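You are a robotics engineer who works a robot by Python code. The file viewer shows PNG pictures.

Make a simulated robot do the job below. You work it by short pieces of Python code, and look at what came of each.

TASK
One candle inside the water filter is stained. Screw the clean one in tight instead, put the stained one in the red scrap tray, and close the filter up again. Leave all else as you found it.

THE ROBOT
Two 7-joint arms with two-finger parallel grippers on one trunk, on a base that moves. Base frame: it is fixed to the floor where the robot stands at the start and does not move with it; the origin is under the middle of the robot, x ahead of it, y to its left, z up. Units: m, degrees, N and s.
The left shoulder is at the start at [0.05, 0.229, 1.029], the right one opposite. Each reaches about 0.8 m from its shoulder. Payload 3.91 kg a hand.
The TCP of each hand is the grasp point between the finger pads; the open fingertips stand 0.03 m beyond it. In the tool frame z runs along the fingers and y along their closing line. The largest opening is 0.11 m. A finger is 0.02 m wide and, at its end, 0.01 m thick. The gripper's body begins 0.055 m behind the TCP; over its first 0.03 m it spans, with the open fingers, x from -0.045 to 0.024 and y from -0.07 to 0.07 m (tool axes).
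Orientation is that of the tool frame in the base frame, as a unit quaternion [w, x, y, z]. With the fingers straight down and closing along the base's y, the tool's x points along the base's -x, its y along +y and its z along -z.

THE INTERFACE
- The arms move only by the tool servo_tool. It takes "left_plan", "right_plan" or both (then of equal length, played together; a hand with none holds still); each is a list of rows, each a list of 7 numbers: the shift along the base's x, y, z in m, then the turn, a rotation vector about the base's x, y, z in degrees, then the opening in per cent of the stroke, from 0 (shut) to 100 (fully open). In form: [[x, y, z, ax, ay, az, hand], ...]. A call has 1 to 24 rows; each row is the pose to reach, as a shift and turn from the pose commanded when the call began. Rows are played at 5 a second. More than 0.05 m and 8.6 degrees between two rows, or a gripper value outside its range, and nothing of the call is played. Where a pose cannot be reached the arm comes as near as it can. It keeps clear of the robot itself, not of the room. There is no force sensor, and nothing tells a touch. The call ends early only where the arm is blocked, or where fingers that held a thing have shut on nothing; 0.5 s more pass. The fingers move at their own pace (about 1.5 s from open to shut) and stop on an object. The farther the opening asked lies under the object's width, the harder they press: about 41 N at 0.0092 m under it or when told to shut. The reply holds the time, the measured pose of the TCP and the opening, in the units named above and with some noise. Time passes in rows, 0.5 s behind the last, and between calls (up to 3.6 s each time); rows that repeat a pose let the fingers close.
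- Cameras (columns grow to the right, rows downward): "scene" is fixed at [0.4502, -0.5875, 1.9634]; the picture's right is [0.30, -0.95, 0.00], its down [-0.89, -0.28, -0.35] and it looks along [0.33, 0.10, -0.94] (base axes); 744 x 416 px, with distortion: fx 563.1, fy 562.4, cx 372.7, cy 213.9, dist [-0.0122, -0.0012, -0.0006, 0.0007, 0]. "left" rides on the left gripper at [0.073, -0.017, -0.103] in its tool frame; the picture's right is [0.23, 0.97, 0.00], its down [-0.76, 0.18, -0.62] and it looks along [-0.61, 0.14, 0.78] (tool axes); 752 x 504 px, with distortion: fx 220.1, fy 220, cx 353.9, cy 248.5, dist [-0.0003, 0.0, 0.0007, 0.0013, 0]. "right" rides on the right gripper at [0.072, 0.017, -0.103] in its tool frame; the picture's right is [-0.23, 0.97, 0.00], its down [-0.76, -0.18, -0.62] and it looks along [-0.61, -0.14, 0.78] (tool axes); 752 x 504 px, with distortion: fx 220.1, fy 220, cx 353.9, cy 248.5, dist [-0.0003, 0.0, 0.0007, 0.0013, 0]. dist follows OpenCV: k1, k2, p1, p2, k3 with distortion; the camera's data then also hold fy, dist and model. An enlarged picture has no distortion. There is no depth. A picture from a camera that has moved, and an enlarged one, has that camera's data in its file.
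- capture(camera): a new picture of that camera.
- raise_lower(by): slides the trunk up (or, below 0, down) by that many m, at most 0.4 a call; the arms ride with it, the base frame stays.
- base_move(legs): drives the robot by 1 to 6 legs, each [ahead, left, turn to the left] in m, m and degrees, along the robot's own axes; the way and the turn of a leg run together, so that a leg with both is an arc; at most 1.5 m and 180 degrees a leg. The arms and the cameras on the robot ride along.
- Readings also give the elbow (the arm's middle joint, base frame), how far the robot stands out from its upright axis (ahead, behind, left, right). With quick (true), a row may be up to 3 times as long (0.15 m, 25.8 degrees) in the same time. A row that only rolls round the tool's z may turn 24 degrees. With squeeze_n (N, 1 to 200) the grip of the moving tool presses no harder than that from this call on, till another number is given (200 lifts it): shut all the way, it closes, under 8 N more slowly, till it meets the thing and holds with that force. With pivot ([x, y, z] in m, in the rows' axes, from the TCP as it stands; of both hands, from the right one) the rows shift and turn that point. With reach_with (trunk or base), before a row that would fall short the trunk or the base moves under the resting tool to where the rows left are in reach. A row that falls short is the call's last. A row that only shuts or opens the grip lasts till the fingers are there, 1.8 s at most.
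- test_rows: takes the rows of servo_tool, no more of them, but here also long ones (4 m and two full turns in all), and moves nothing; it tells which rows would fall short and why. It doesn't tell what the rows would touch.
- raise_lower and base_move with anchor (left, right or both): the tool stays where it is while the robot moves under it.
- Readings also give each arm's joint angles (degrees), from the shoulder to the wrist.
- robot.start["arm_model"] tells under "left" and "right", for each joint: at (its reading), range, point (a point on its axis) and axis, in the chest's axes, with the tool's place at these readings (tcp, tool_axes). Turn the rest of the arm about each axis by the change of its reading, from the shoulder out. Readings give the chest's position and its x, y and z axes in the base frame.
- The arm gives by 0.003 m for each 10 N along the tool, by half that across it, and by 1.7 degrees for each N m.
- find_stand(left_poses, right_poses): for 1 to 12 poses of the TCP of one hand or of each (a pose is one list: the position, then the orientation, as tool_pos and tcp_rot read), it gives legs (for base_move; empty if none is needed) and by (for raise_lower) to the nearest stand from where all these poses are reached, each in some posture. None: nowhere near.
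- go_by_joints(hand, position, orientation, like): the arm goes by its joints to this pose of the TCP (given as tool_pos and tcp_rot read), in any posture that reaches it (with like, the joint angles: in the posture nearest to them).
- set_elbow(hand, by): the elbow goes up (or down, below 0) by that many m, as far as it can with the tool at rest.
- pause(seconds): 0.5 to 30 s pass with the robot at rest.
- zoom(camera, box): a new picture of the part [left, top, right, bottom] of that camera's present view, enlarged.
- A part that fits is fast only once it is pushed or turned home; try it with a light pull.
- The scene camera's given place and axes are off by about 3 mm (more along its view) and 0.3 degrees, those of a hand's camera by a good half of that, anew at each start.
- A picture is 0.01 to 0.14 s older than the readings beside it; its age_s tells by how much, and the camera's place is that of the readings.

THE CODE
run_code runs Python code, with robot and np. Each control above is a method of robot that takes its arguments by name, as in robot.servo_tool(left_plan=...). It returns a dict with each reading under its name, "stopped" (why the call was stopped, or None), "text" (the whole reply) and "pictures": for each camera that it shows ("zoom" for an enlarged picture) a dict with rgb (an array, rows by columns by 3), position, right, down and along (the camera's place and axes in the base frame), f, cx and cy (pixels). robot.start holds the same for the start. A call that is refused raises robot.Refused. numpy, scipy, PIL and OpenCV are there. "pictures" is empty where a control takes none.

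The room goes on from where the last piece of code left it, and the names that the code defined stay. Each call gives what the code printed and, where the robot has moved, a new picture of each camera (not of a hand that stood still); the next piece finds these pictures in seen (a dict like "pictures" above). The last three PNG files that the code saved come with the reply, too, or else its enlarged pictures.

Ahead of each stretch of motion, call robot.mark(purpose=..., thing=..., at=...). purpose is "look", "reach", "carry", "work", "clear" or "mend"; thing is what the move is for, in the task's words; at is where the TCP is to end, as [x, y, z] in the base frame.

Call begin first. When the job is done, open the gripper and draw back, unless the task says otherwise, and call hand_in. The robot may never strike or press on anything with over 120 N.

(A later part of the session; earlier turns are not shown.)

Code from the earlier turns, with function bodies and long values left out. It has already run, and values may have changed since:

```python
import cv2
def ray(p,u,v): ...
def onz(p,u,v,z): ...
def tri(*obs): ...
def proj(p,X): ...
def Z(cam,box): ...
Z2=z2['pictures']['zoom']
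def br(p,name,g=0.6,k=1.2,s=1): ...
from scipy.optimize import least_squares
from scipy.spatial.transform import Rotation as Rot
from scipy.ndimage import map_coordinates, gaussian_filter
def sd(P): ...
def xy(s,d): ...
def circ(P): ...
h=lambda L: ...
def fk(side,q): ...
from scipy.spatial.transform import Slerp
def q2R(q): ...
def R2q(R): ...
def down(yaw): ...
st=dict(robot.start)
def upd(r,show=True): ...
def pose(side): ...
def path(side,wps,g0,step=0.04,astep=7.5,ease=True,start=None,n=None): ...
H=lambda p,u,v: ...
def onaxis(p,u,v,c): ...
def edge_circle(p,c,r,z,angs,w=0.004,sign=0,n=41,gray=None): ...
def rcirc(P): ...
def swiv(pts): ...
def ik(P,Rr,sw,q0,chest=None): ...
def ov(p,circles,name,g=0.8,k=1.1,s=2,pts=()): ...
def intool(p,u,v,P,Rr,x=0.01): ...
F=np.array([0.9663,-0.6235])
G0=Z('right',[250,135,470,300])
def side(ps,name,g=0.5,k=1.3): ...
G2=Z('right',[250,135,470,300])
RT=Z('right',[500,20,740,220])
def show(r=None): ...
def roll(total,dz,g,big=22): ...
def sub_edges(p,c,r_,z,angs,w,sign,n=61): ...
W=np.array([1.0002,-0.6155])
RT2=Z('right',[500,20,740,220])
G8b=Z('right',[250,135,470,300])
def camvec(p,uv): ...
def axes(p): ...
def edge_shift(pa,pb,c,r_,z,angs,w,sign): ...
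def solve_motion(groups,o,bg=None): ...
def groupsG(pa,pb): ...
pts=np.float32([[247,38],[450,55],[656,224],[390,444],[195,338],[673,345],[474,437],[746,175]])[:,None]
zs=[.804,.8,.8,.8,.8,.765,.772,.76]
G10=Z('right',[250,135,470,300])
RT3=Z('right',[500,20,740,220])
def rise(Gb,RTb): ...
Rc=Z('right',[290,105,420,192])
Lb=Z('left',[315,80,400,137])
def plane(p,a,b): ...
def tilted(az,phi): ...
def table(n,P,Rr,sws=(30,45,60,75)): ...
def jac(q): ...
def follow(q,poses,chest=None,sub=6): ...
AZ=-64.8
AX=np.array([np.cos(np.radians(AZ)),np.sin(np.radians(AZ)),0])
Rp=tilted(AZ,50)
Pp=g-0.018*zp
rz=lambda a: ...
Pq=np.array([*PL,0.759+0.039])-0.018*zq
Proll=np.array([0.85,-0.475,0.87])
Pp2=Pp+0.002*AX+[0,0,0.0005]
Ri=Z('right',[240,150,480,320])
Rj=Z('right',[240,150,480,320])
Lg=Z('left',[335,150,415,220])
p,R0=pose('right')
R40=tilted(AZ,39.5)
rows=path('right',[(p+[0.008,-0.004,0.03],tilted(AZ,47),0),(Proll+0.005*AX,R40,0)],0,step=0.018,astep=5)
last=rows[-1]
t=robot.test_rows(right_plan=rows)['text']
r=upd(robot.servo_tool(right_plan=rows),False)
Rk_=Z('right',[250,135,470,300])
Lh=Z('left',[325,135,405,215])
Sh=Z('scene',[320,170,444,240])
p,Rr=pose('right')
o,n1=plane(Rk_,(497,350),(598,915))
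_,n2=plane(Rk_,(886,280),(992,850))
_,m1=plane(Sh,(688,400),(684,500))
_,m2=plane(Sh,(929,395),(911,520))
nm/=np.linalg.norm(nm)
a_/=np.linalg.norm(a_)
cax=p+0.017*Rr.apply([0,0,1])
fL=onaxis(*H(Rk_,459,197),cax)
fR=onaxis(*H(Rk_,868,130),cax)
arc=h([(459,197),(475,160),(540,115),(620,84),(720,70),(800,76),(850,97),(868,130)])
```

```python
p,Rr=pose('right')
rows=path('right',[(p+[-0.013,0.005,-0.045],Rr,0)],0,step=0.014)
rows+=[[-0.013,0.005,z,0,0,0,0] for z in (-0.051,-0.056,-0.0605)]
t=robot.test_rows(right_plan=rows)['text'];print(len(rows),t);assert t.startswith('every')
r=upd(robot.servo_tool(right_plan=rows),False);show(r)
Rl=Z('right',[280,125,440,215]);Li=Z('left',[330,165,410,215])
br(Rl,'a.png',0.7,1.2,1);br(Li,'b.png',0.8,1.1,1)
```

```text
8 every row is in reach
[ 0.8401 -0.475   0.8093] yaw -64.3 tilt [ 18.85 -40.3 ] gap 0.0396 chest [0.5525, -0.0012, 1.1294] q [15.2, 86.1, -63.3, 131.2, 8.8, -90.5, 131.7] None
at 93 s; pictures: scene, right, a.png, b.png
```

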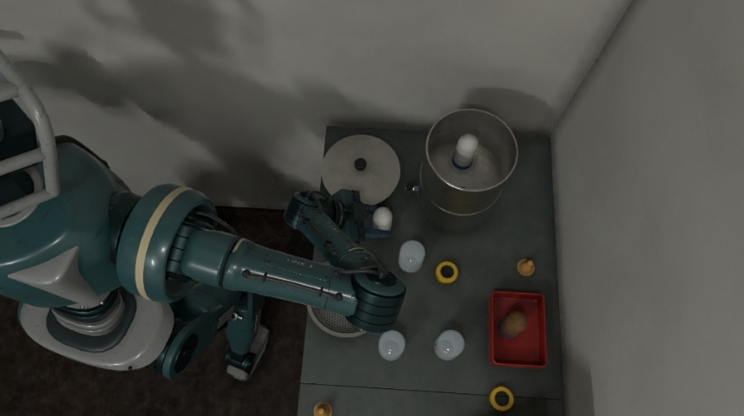

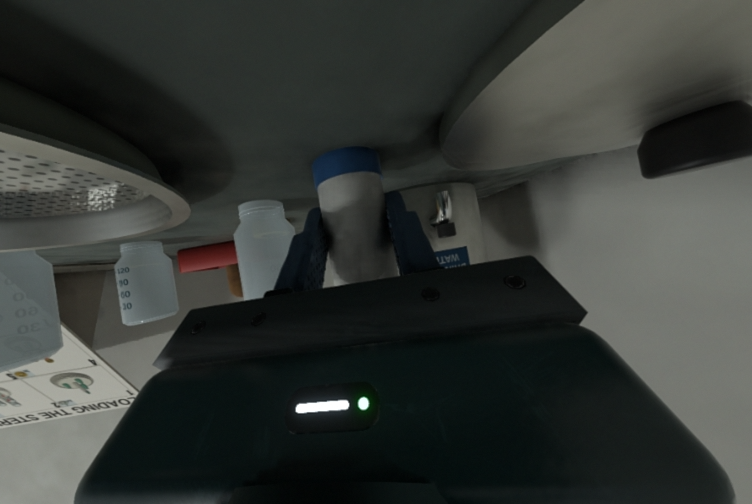

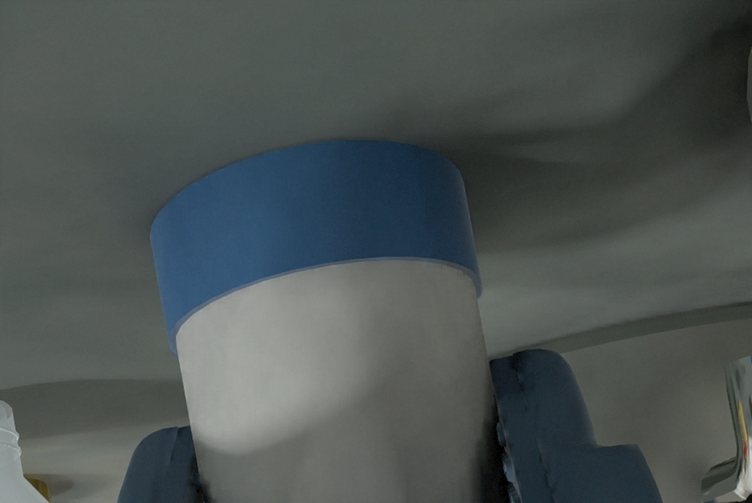

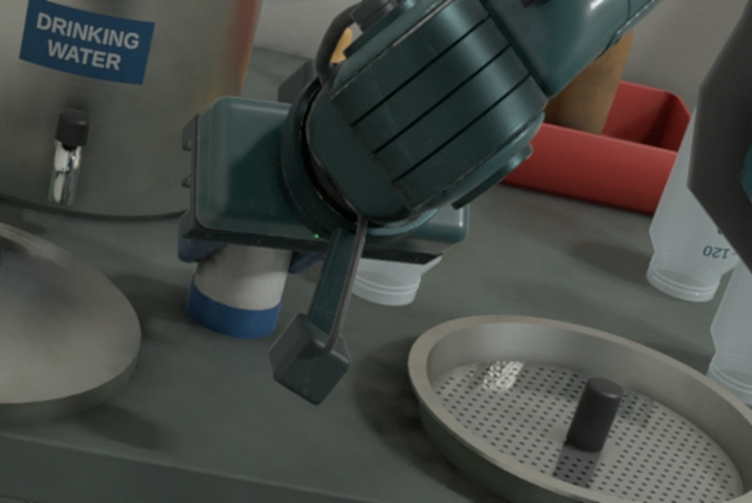

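```python
r=upd(robot.servo_tool(right_plan=[[0,0,-0.001,0,0,0,0],[0,0,-0.001,0,0,0,75]]),False);show(r)
Rm_=Z('right',[280,125,440,215]);side([Rl,Rm_],'a.png',0.7,1.2)
Si=Z('scene',[320,180,444,250]);br(Si,'b.png',0.7,1.2,1)
```

```text
[ 0.8393 -0.4756  0.8089] yaw -64.0 tilt [ 18.59 -40.23] gap 0.0828 chest [0.5528, -0.0015, 1.1293] q [15.3, 85.8, -63.3, 131.0, 9.0, -90.4, 131.3] None
at 94 s; pictures: scene, right, a.png, b.png
```

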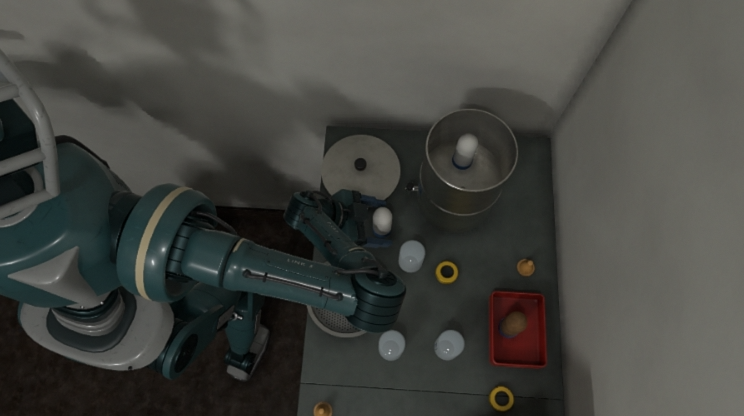

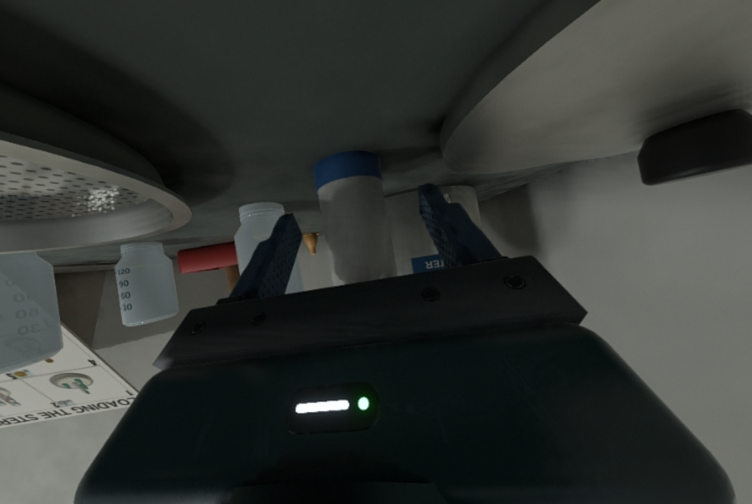

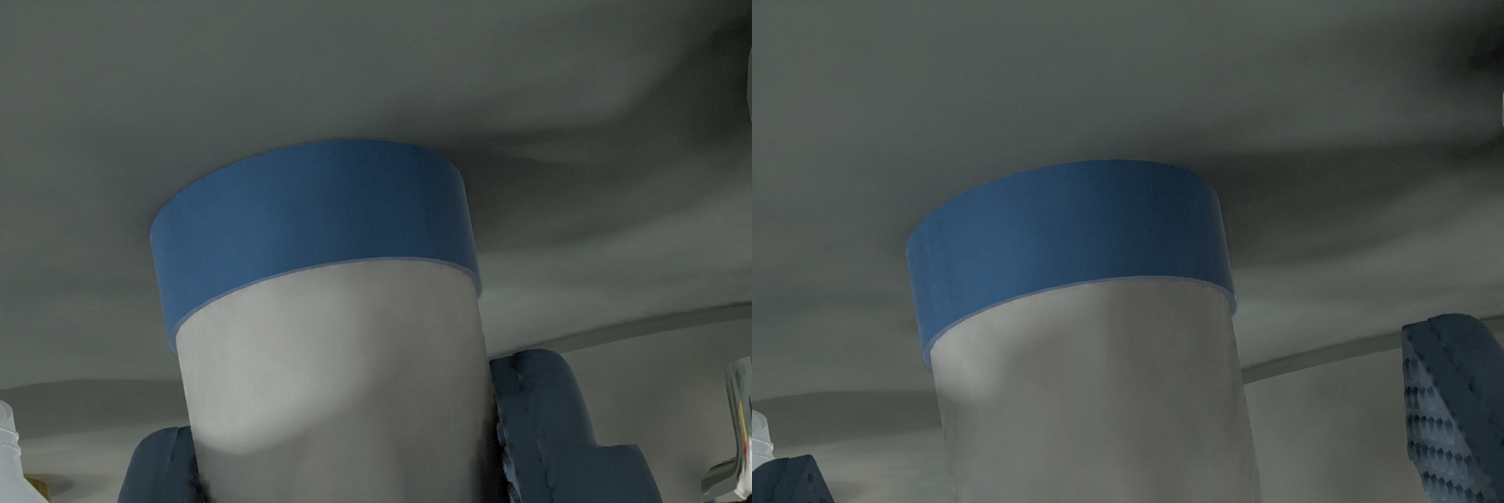

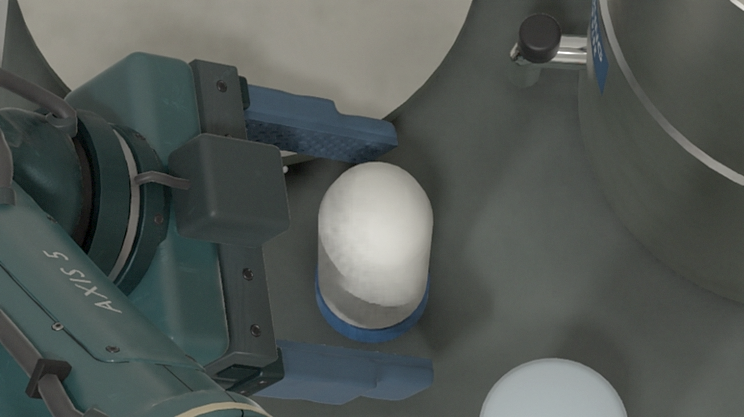

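```python
cs=onz(Si,376,219,0.838)[:2]+[-0.0025,-0.003];print(cs,onz(Z2,323,141,0.838)[:2]+[-0.0025,-0.003])
CC=np.array([0.8455,-0.487])
CC=(CC+cs)/2
p,R0=pose('right')
Rv=down(-64.3)
rows=path('right',[([*(p[:2]+CC)/2,0.832],Slerp([0,1],Rot.concatenate([R0,Rv]))(0.5),75),([*CC,0.846],Rv,75)],75,step=0.01,astep=4)
t=robot.test_rows(right_plan=rows)['text'];print(len(rows),t);assert t.startswith('every') and np.linalg.norm(cs-CC)<0.004
robot.mark(purpose='mend',thing='clean candle',at=[*CC,0.844])
r=upd(robot.servo_tool(right_plan=rows),False);show(r)
G12=Z('right',[250,135,470,300]);side([G0,G12],'a.png',0.6,1.2)
Lj=Z('left',[330,150,410,215]);br(Lj,'b.png',0.8,1.1,1)
```

```text
[ 0.8453 -0.4872] [ 0.7853 -0.3991]
14 every row is in reach
[ 0.8459 -0.487   0.8444] yaw -64.6 tilt [0.03 0.26] gap 0.0828 chest [0.5532, -0.001, 1.13] q [29.4, 102.6, -56.7, 113.9, 89.9, -61.3, 79.6] None
at 97 s; pictures: scene, right, a.png, b.png
```

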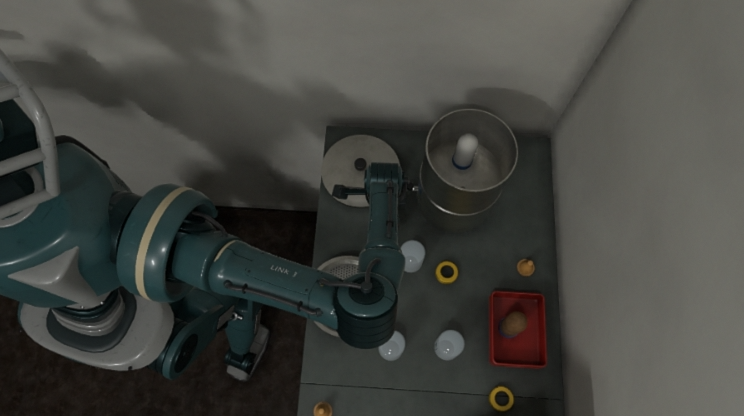

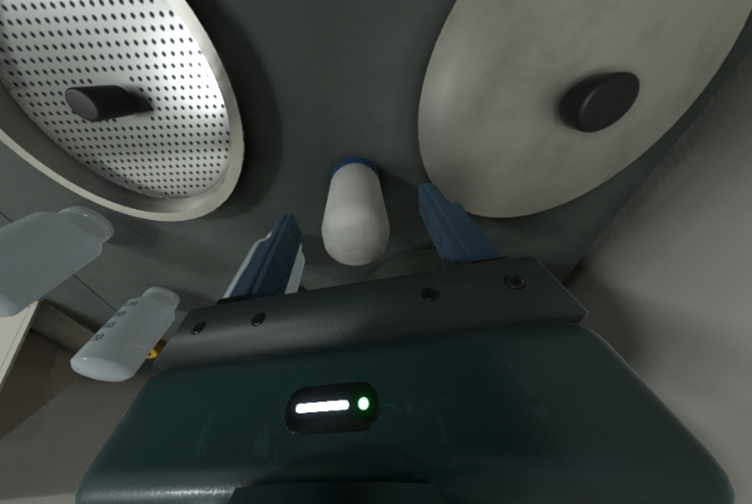

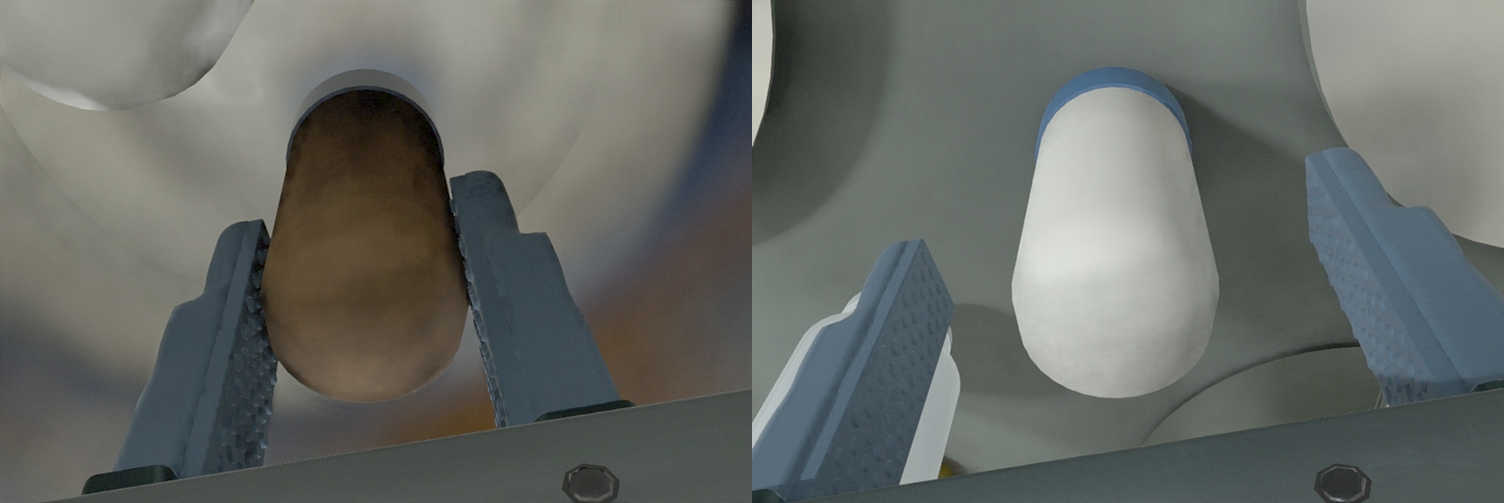

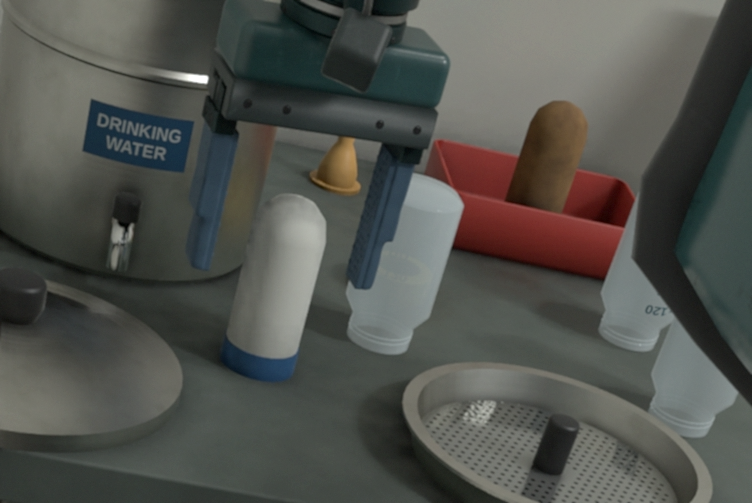

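```python
robot.mark(purpose='reach',thing='clean candle',at=[*CC,0.844])
r=upd(robot.servo_tool(right_plan=[[0,0,0,0,0,0,0]]),False);show(r)
G13=Z('right',[250,135,470,300]);CGRIP=pose('right')
assert 0.037<st['right_finger_gap']<0.042
p,_=pose('right');K=np.array([0.9332,-0.632])
rows=path('right',[([*p[:2],0.88],down(-60),0),([*p[:2],1.06],down(10),0),([p[0]+0.02,p[1]-0.035,1.118],down(45),0),([*K,1.12],down(105),0)],0,step=0.03,astep=8.0)
t=robot.test_rows(right_plan=rows)['text'];print(len(rows),t);assert t.startswith('every')
robot.mark(purpose='carry',thing='clean candle',at=[*K,0.975])
r=upd(robot.servo_tool(right_plan=rows),False);show(r)
Rn=Z('right',[290,105,420,192]);Lk=Z('left',[315,80,400,137]);G14=Z('right',[250,135,470,300])
side([Rc,Rn],'a.png',0.6,1.2);side([Lb,Lk],'b.png',0.9,1.1);side([G13,G14],'c.png',0.7,1.1)
```

```text
[ 0.8463 -0.4869  0.8446] yaw -64.6 tilt [-0.13  0.22] gap 0.0397 chest [0.5531, -0.001, 1.13] q [29.4, 102.4, -56.5, 113.8, 89.9, -61.6, 79.6] None
23 every row is in reach
[ 0.9332 -0.6313  1.12  ] yaw 105.4 tilt [-0.25  0.05] gap 0.0397 chest [0.5533, -0.0011, 1.1304] q [-18.8, 116.3, 15.7, 59.0, 113.8, -98.8, -126.7] None
at 104 s; pictures: scene, right, a.png, b.png, c.png
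```

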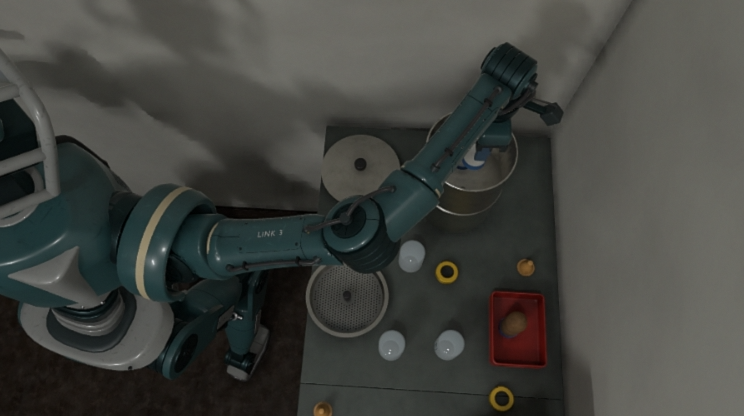

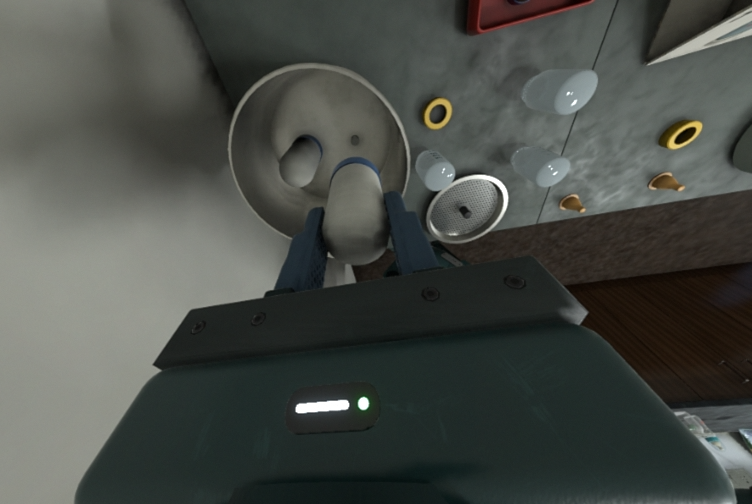

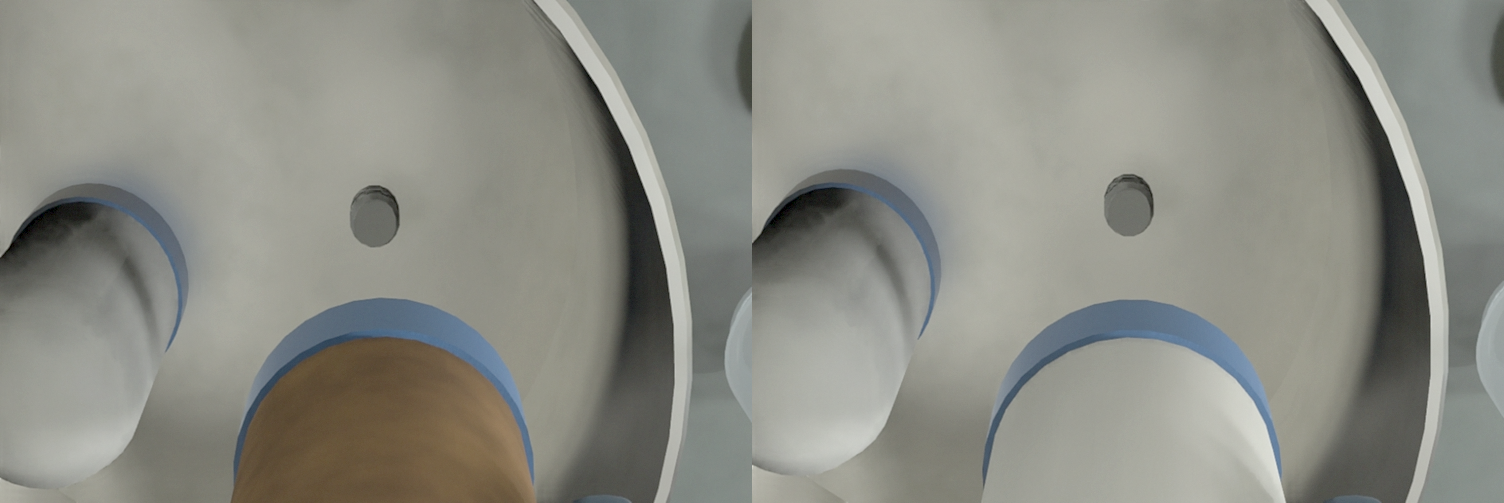

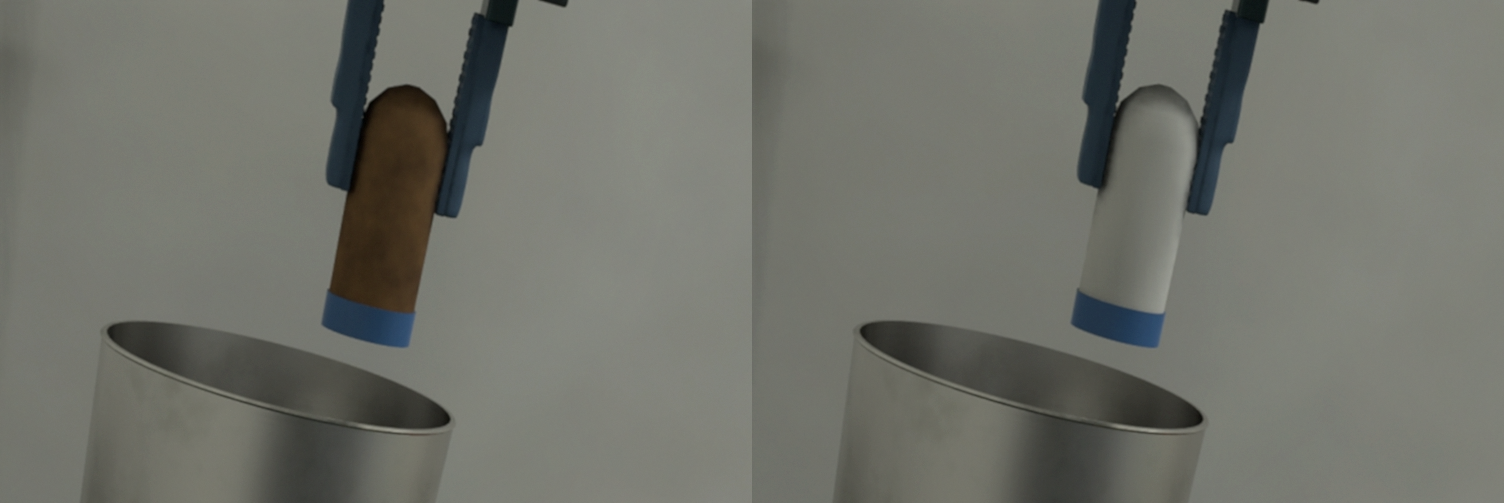

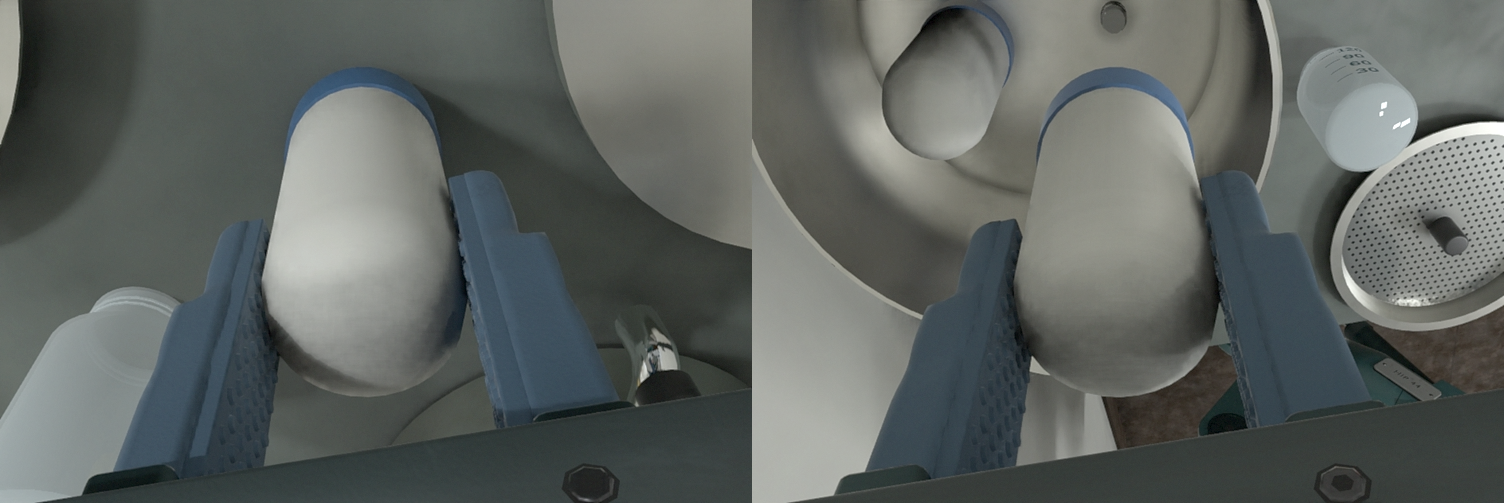

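```python
rows=path('right',[([*K,1.02],down(140),0),([*K,0.988],down(140),0)],0,step=0.016)
t=robot.test_rows(right_plan=rows)['text'];print(len(rows),t);assert t.startswith('every')
r=upd(robot.servo_tool(right_plan=rows),False);show(r)
G15=Z('right',[250,135,470,300]);RT4=Z('right',[500,20,740,220]);Wd=Z('right',[0,0,520,340])
print(G15['position'])
def rel(p,zr):
    o=np.array(p['position']);a0=np.degrees(np.arctan2(*(o[:2]-K)[::-1]));a1=np.degrees(np.arctan2(*(o[:2]-W)[::-1]))
    e=sub_edges(p,W,0.0212,0.899,a1+np.arange(-90,91,3),0.004,1)
    P=np.array([onz(p,u,v,0.899)[:2] for u,v in e]);cw=least_squares(lambda c:np.linalg.norm(P-c,axis=1)-0.0212,W,loss='soft_l1',f_scale=1e-4).x
    return cw
side([G10,G15],'a.png');br(Wd,'b.png',0.55,1.2,2)
```

```text
10 every row is in reach
[ 0.9331 -0.632   0.9878] yaw 139.8 tilt [-0.18  0.19] gap 0.0397 chest [0.5533, -0.0011, 1.1304] q [-23.3, 104.0, 14.4, 69.8, 105.4, -85.8, -156.0] None
[ 0.9769 -0.6931  1.0892]
at 106 s; pictures: scene, right, a.png, b.png
```

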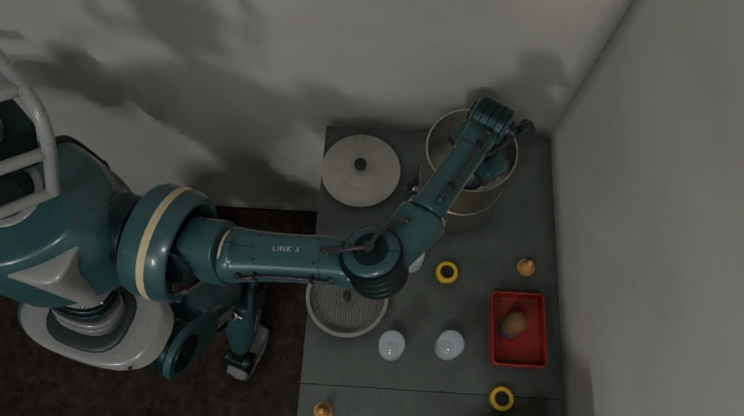

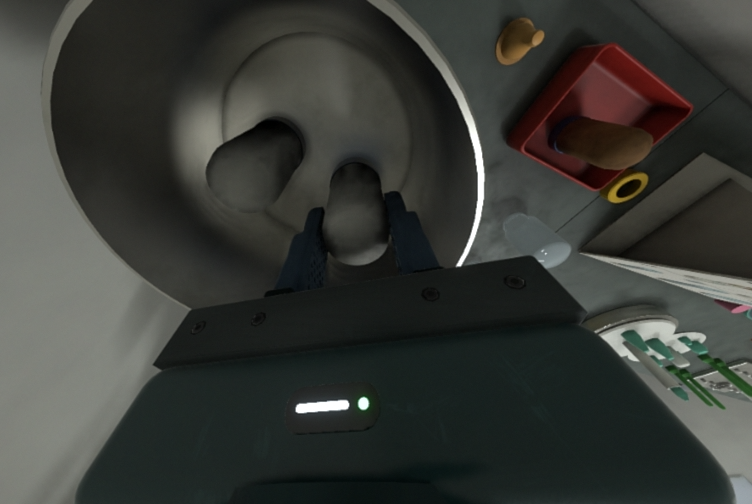

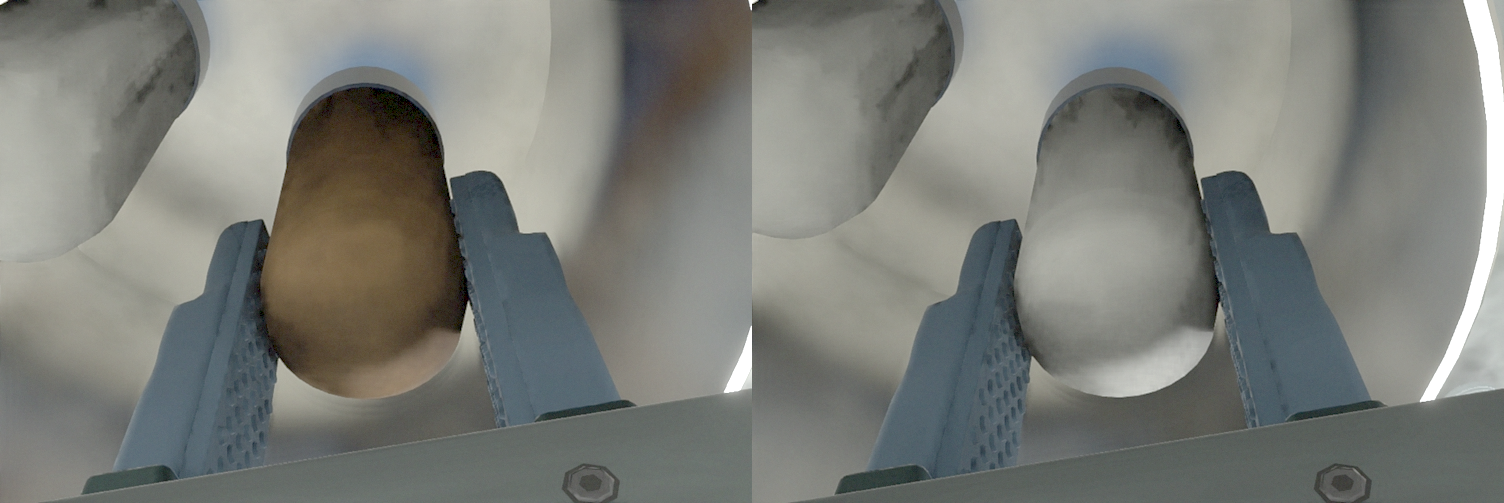

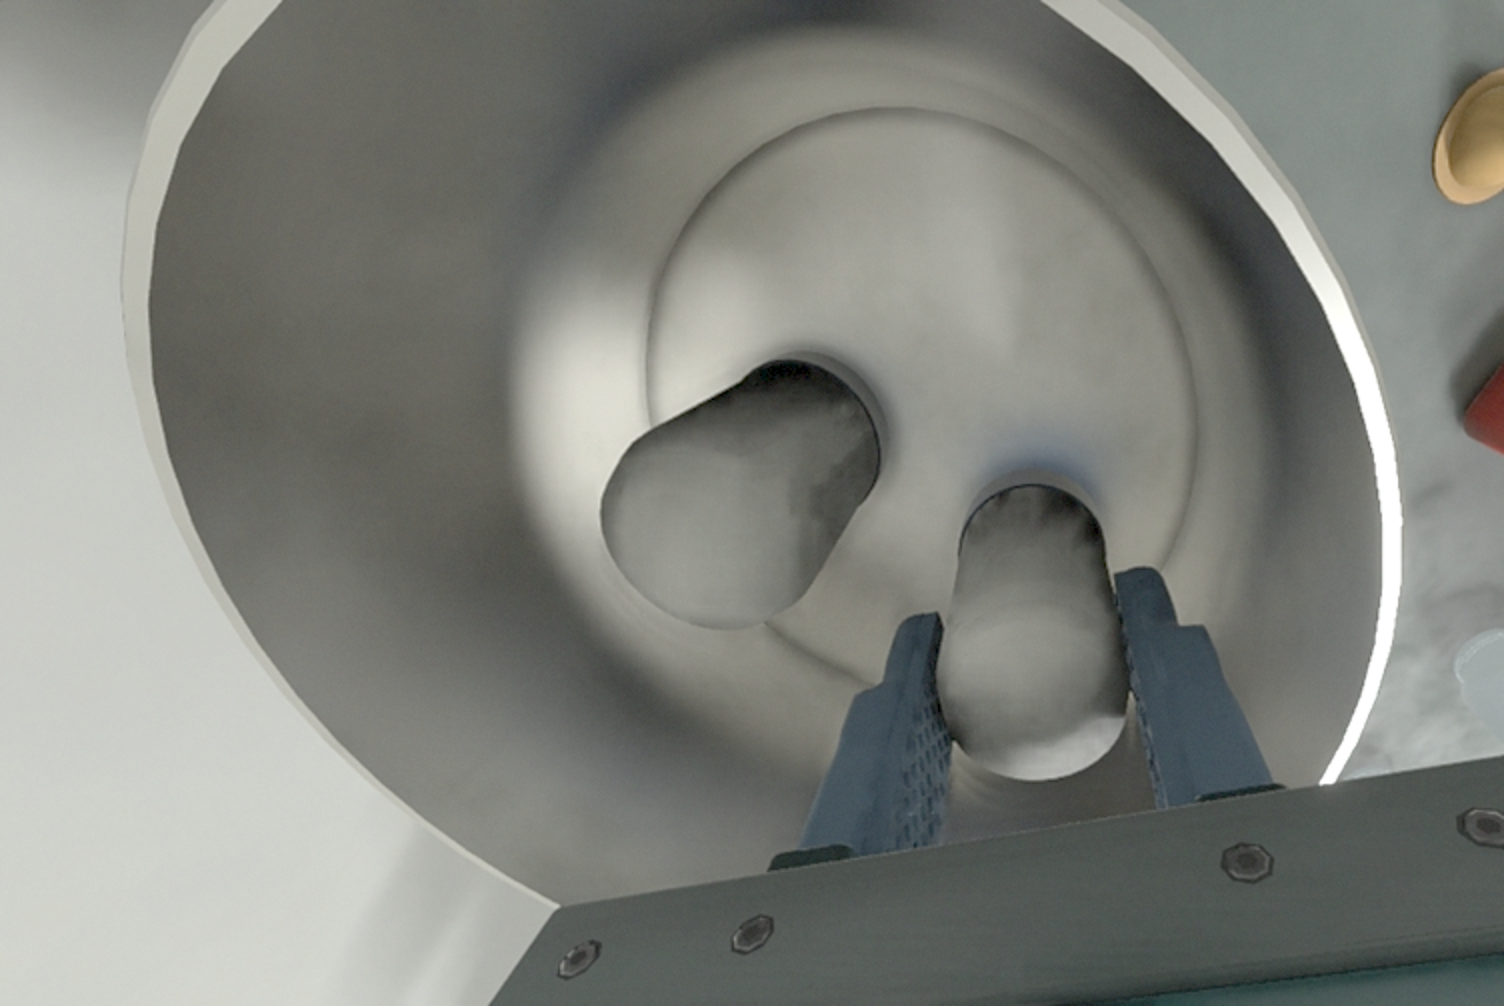

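```python
r=upd(robot.servo_tool(right_plan=[[0.0003,0,z,0,0,0,0] for z in (-0.005,-0.009,-0.0125,-0.0155)]),False);show(r)
G16=Z('right',[250,135,470,300]);RT5=Z('right',[500,20,740,220]);print(G16['position'])
def rise(Gb,RTb,verbose=True):
    ga=cv2.cvtColor(RT['rgb'],cv2.COLOR_RGB2GRAY);gb=cv2.cvtColor(RTb['rgb'],cv2.COLOR_RGB2GRAY)
    p2,ok,_=cv2.calcOpticalFlowPyrLK(ga,gb,pts,None,winSize=(31,31),maxLevel=2);bg=[]
    for a,b,z in list(zip(pts[:,0],p2[:,0],zs))[:-1]:
        X=onz(RT,*a,z);Y=onz(RT,*b,z)
        for nr in np.eye(3)[:2]: bg.append((X,nr,(Y-X)@nr))
    g=groupsG(G2,Gb)[2:3]+[(0,bg),(0,edge_shift(RT,RTb,F,0.083,1.009,np.arange(0,360,1),0.008,1))]
    x,res,sg=solve_motion(g,np.array(G2['position']));print([len(e[1]) for e in g],'hand shift mm',x[:3]*1e3,'rot',np.degrees(x[3:6]),res*1e3)
    return x
rise(G8b,RT2);rise(G10,RT3);rise(G16,RT5)
side([G8b,G16],'a.png')
```

```text
[ 0.9337 -0.6313  0.9751] yaw 139.8 tilt [-0.22  0.08] gap 0.0397 chest [0.5529, -0.0007, 1.1305] q [-25.0, 103.6, 14.4, 70.2, 105.4, -84.1, -155.9] None
[ 0.9775 -0.6916  1.0776]
[44, 14, 19] hand shift mm [-0.787  -0.9713  3.1543] rot [ 0.1541  0.2091 -1.0054] 0.04203673646179402
[36, 14, 19] hand shift mm [ 0.7518 -0.895   6.6351] rot [0.208  0.1635 0.2039] 0.11112153839756053
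[44, 14, 19] hand shift mm [0.8587 0.2289 4.5194] rot [-0.0448  0.5248  0.0102] 0.053349066954680904
at 107 s; pictures: scene, right, a.png
```

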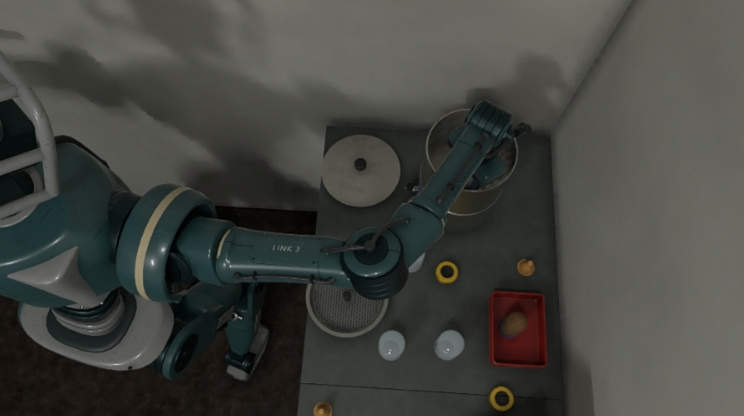

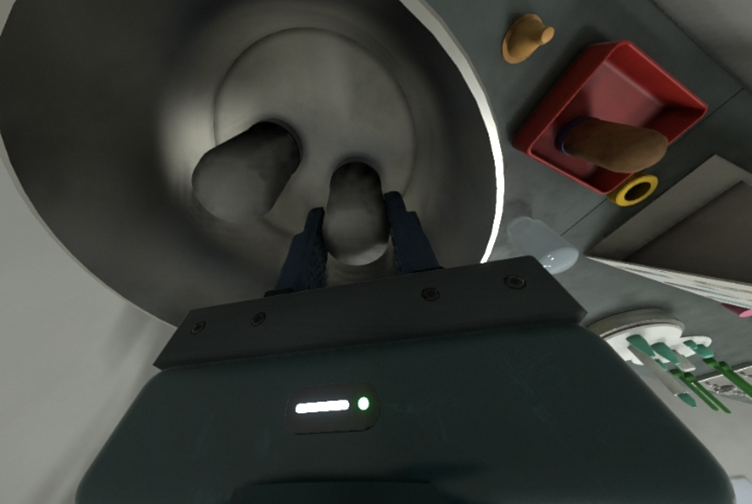

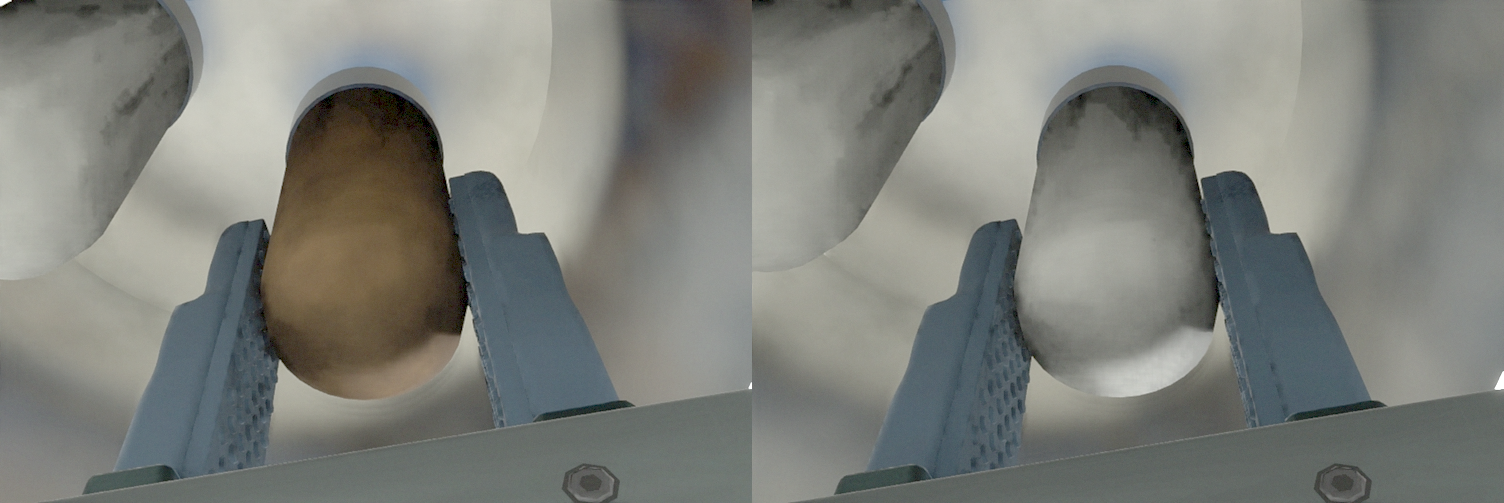

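```python
robot.mark(purpose='work',thing='clean candle',at=[*K,0.97])
rows=roll(-326,-0.0015,0,19)
t=robot.test_rows(right_plan=rows)['text'];print(len(rows),t);assert t.startswith('every')
r=upd(robot.servo_tool(right_plan=rows),False);show(r)
G17=Z('right',[250,135,470,300]);print(G17['position'])
assert r['stopped'] is None
r=upd(robot.servo_tool(right_plan=[[0,0,0.0055,0,0,0,0]]),False);show(r)
G18=Z('right',[250,135,470,300]);print(G18['position'])
side([G17,G18],'a.png')
```

```text
18 every row is in reach
[ 0.9335 -0.6323  0.9745] yaw 173.8 tilt [-0.24 -0.22] gap 0.0397 chest [0.552, -0.001, 1.13] q [-27.4, 126.9, -18.8, 70.2, 144.1, -63.9, 155.7] None
[ 1.0042 -0.6566  1.0763]
[ 0.9335 -0.6323  0.9746] yaw 173.8 tilt [-0.23 -0.1 ] gap 0.0397 chest [0.5524, -0.0021, 1.1288] q [-26.9, 127.0, -19.1, 70.5, 144.0, -63.8, 155.9] None
[ 1.0042 -0.6568  1.0764]
at 111 s; pictures: scene, right, left, a.png
```

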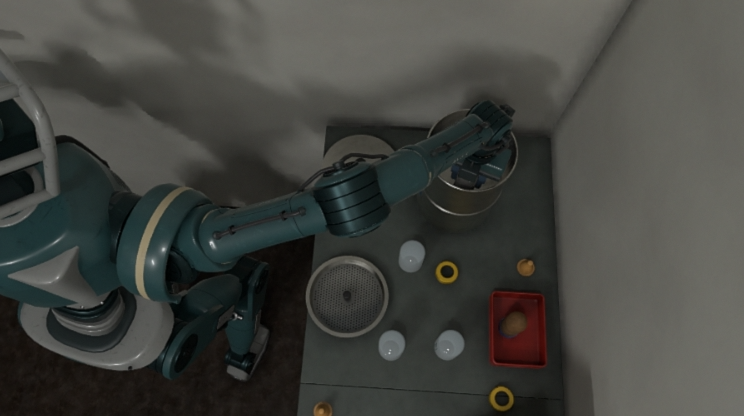

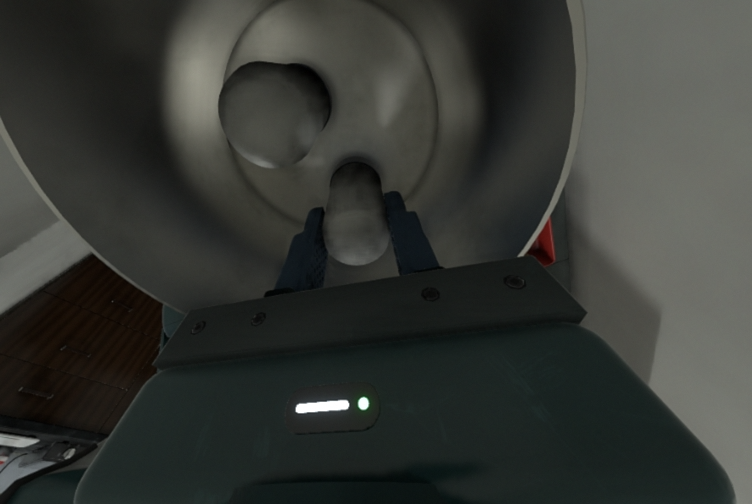

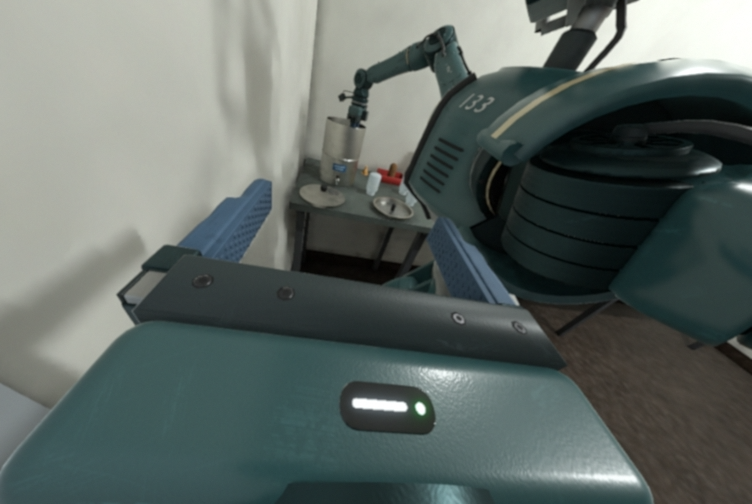

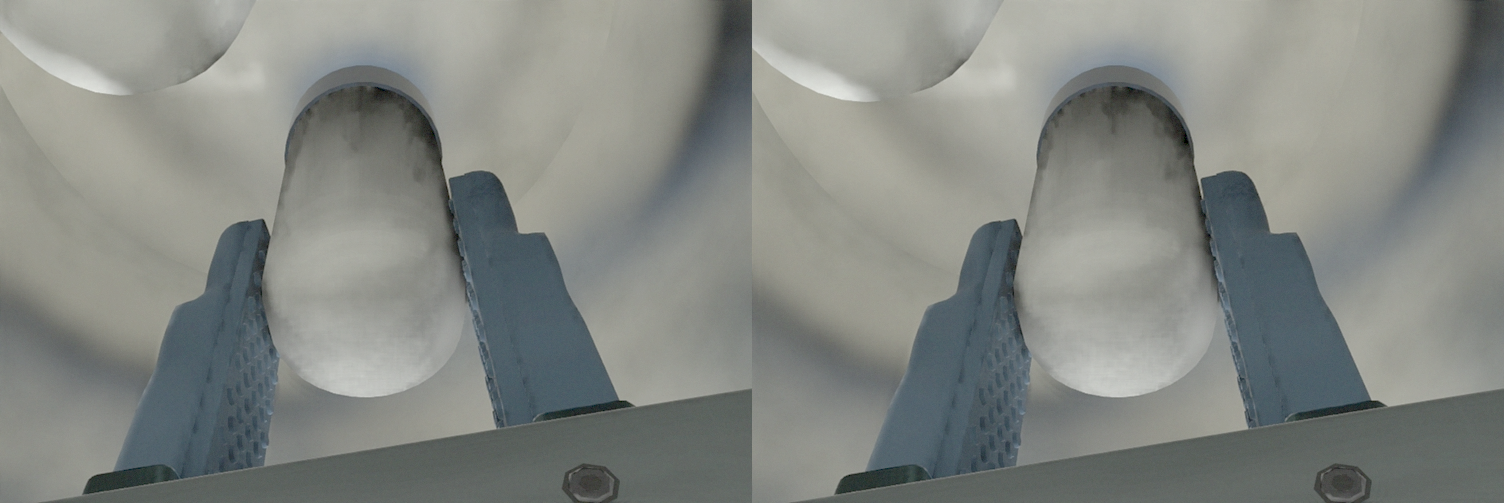

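```python
def inhand(p):
    """ring and dome rows in the G picture"""
    g=gaussian_filter(p['rgb'].astype(float).mean(2),0.7);c=g[:,358:370].mean(1);d=np.gradient(c)
    def pk(a,b,s):
        v=s(d[a:b]);i=int(np.argmax(v));i=min(max(i,1),len(v)-2);return round(a+i+0.5*(v[i-1]-v[i+1])/(v[i-1]-2*v[i]+v[i+1]),1)
    return pk(55,76,lambda x:-x),pk(388,412,np.abs)
def back(dz):
    rows=[[0,0,dz,0,0,0,0],[0,0,dz,0,0,0,46]] if dz else [[0,0,0,0,0,0,46]]
    rows+=[[0,0,dz]+x[3:] for x in roll(326,0,46,22)]
    rows.append(rows[-1][:6]+[0])
    t=robot.test_rows(right_plan=rows)['text'];assert t.startswith('every'),t
    r=upd(robot.servo_tool(right_plan=rows),False);show(r);assert r['stopped'] is None
back(-0.003)
G19=Z('right',[250,135,470,300]);RT6=Z('right',[500,20,740,220]);rise(G19,RT6)
print([inhand(x) for x in (G0,G2,G8b,G16,G19)])
r=upd(robot.servo_tool(right_plan=roll(-326,-0.0015,0,20)),False);show(r)
G20=Z('right',[250,135,470,300]);print(G20['position'],inhand(G20))
side([G19,G20],'a.png')
```

```text
[ 0.9332 -0.6327  0.9734] yaw 139.6 tilt [-0.07  0.15] gap 0.0391 chest [0.5521, -0.0019, 1.1293] q [-25.2, 103.0, 15.1, 70.4, 104.8, -84.2, -155.6] None
[44, 14, 19] hand shift mm [ 0.713  -0.2553  2.611 ] rot [ 0.0068  0.3682 -0.1353] 0.031210345671182808
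[(np.float64(68.7), np.float64(402.8)), (np.float64(68.6), np.float64(402.0)), (np.float64(66.2), np.float64(399.4)), (np.float64(64.8), np.float64(396.8)), (np.float64(67.0), np.float64(399.8))]
[ 0.9333 -0.6318  0.9727] yaw 173.6 tilt [0.01 0.23] gap 0.0391 chest [0.5522, -0.0012, 1.1294] q [-26.8, 125.5, -17.5, 70.3, 141.8, -64.3, 157.3] None
[ 1.0035 -0.6574  1.0734] (np.float64(67.1), np.float64(399.8))
at 120 s; pictures: scene, left, a.png
```

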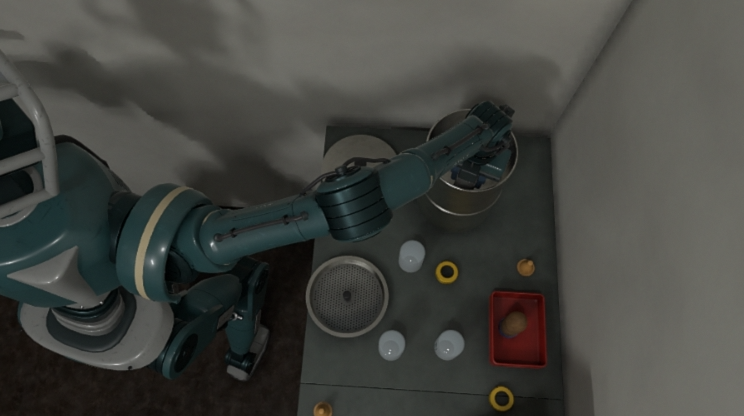

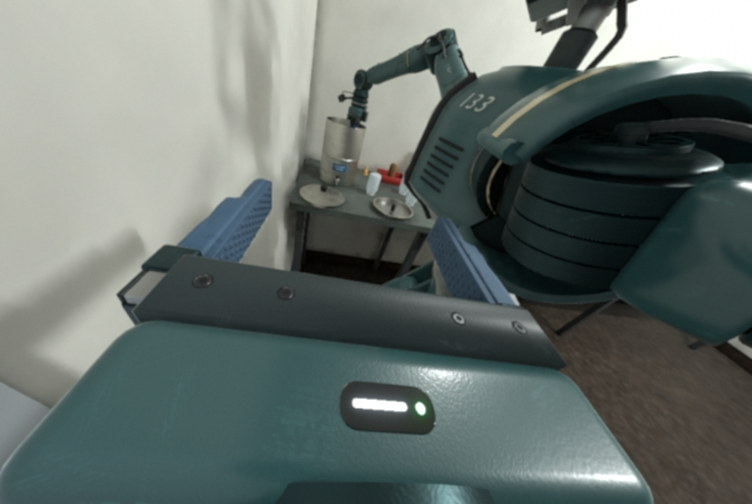

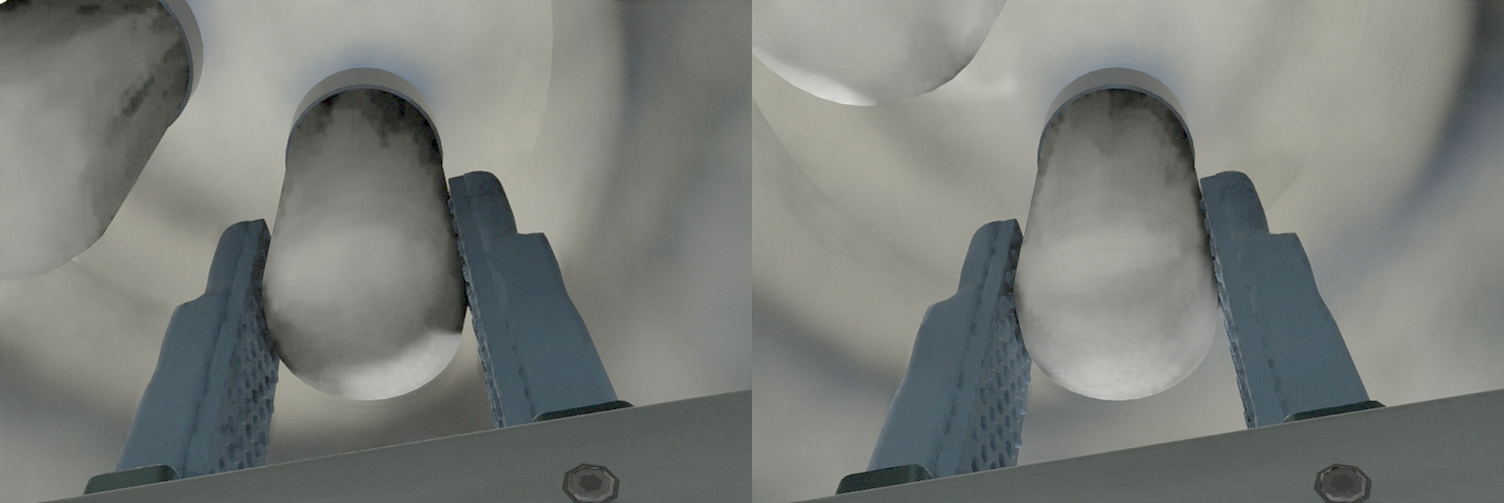

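```python
back(0)
G21=Z('right',[250,135,470,300]);RT7=Z('right',[500,20,740,220]);rise(G21,RT7);print(inhand(G21))
F21=Z('right',[295,148,420,232])
r=upd(robot.servo_tool(right_plan=roll(-326,-0.0014,0,20)),False);show(r)
G22=Z('right',[250,135,470,300]);print(G22['position'],inhand(G22));F22=Z('right',[295,148,420,232])
assert r['stopped'] is None
back(0)
G23=Z('right',[250,135,470,300]);RT8=Z('right',[500,20,740,220]);rise(G23,RT8);print(inhand(G23));F23=Z('right',[295,148,420,232])
side([G20,G22],'a.png');side([F21,F22],'b.png')
```

```text
[ 0.933  -0.6322  0.9728] yaw 139.5 tilt [0.08 0.22] gap 0.039 chest [0.5522, -0.0014, 1.1291] q [-25.6, 102.5, 15.7, 70.3, 104.5, -84.2, -155.7] None
[43, 14, 19] hand shift mm [ 0.3884 -0.5145  1.2791] rot [ 0.174   0.1641 -0.0806] 0.039407055354350316
(np.float64(66.5), np.float64(399.1))
[ 0.9336 -0.6312  0.9698] yaw 173.6 tilt [0.13 0.34] gap 0.039 chest [0.5515, -0.0013, 1.1298] q [-26.3, 124.8, -17.0, 70.3, 140.8, -64.6, 157.5] None
[ 1.0017 -0.6578  1.0732] (np.float64(67.0), np.float64(399.0))
[ 0.934  -0.632   0.9707] yaw 139.9 tilt [-0.11  0.04] gap 0.0397 chest [0.5528, -0.0023, 1.1303] q [-26.8, 102.5, 16.8, 70.2, 104.1, -84.2, -155.8] None
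[43, 14, 19] hand shift mm [ 1.5248 -0.2153 -0.1645] rot [-0.0017  0.4677  0.1581] 0.025164403349955802
(np.float64(67.7), np.float64(399.8))
at 134 s; pictures: scene, right, a.png, b.png
```

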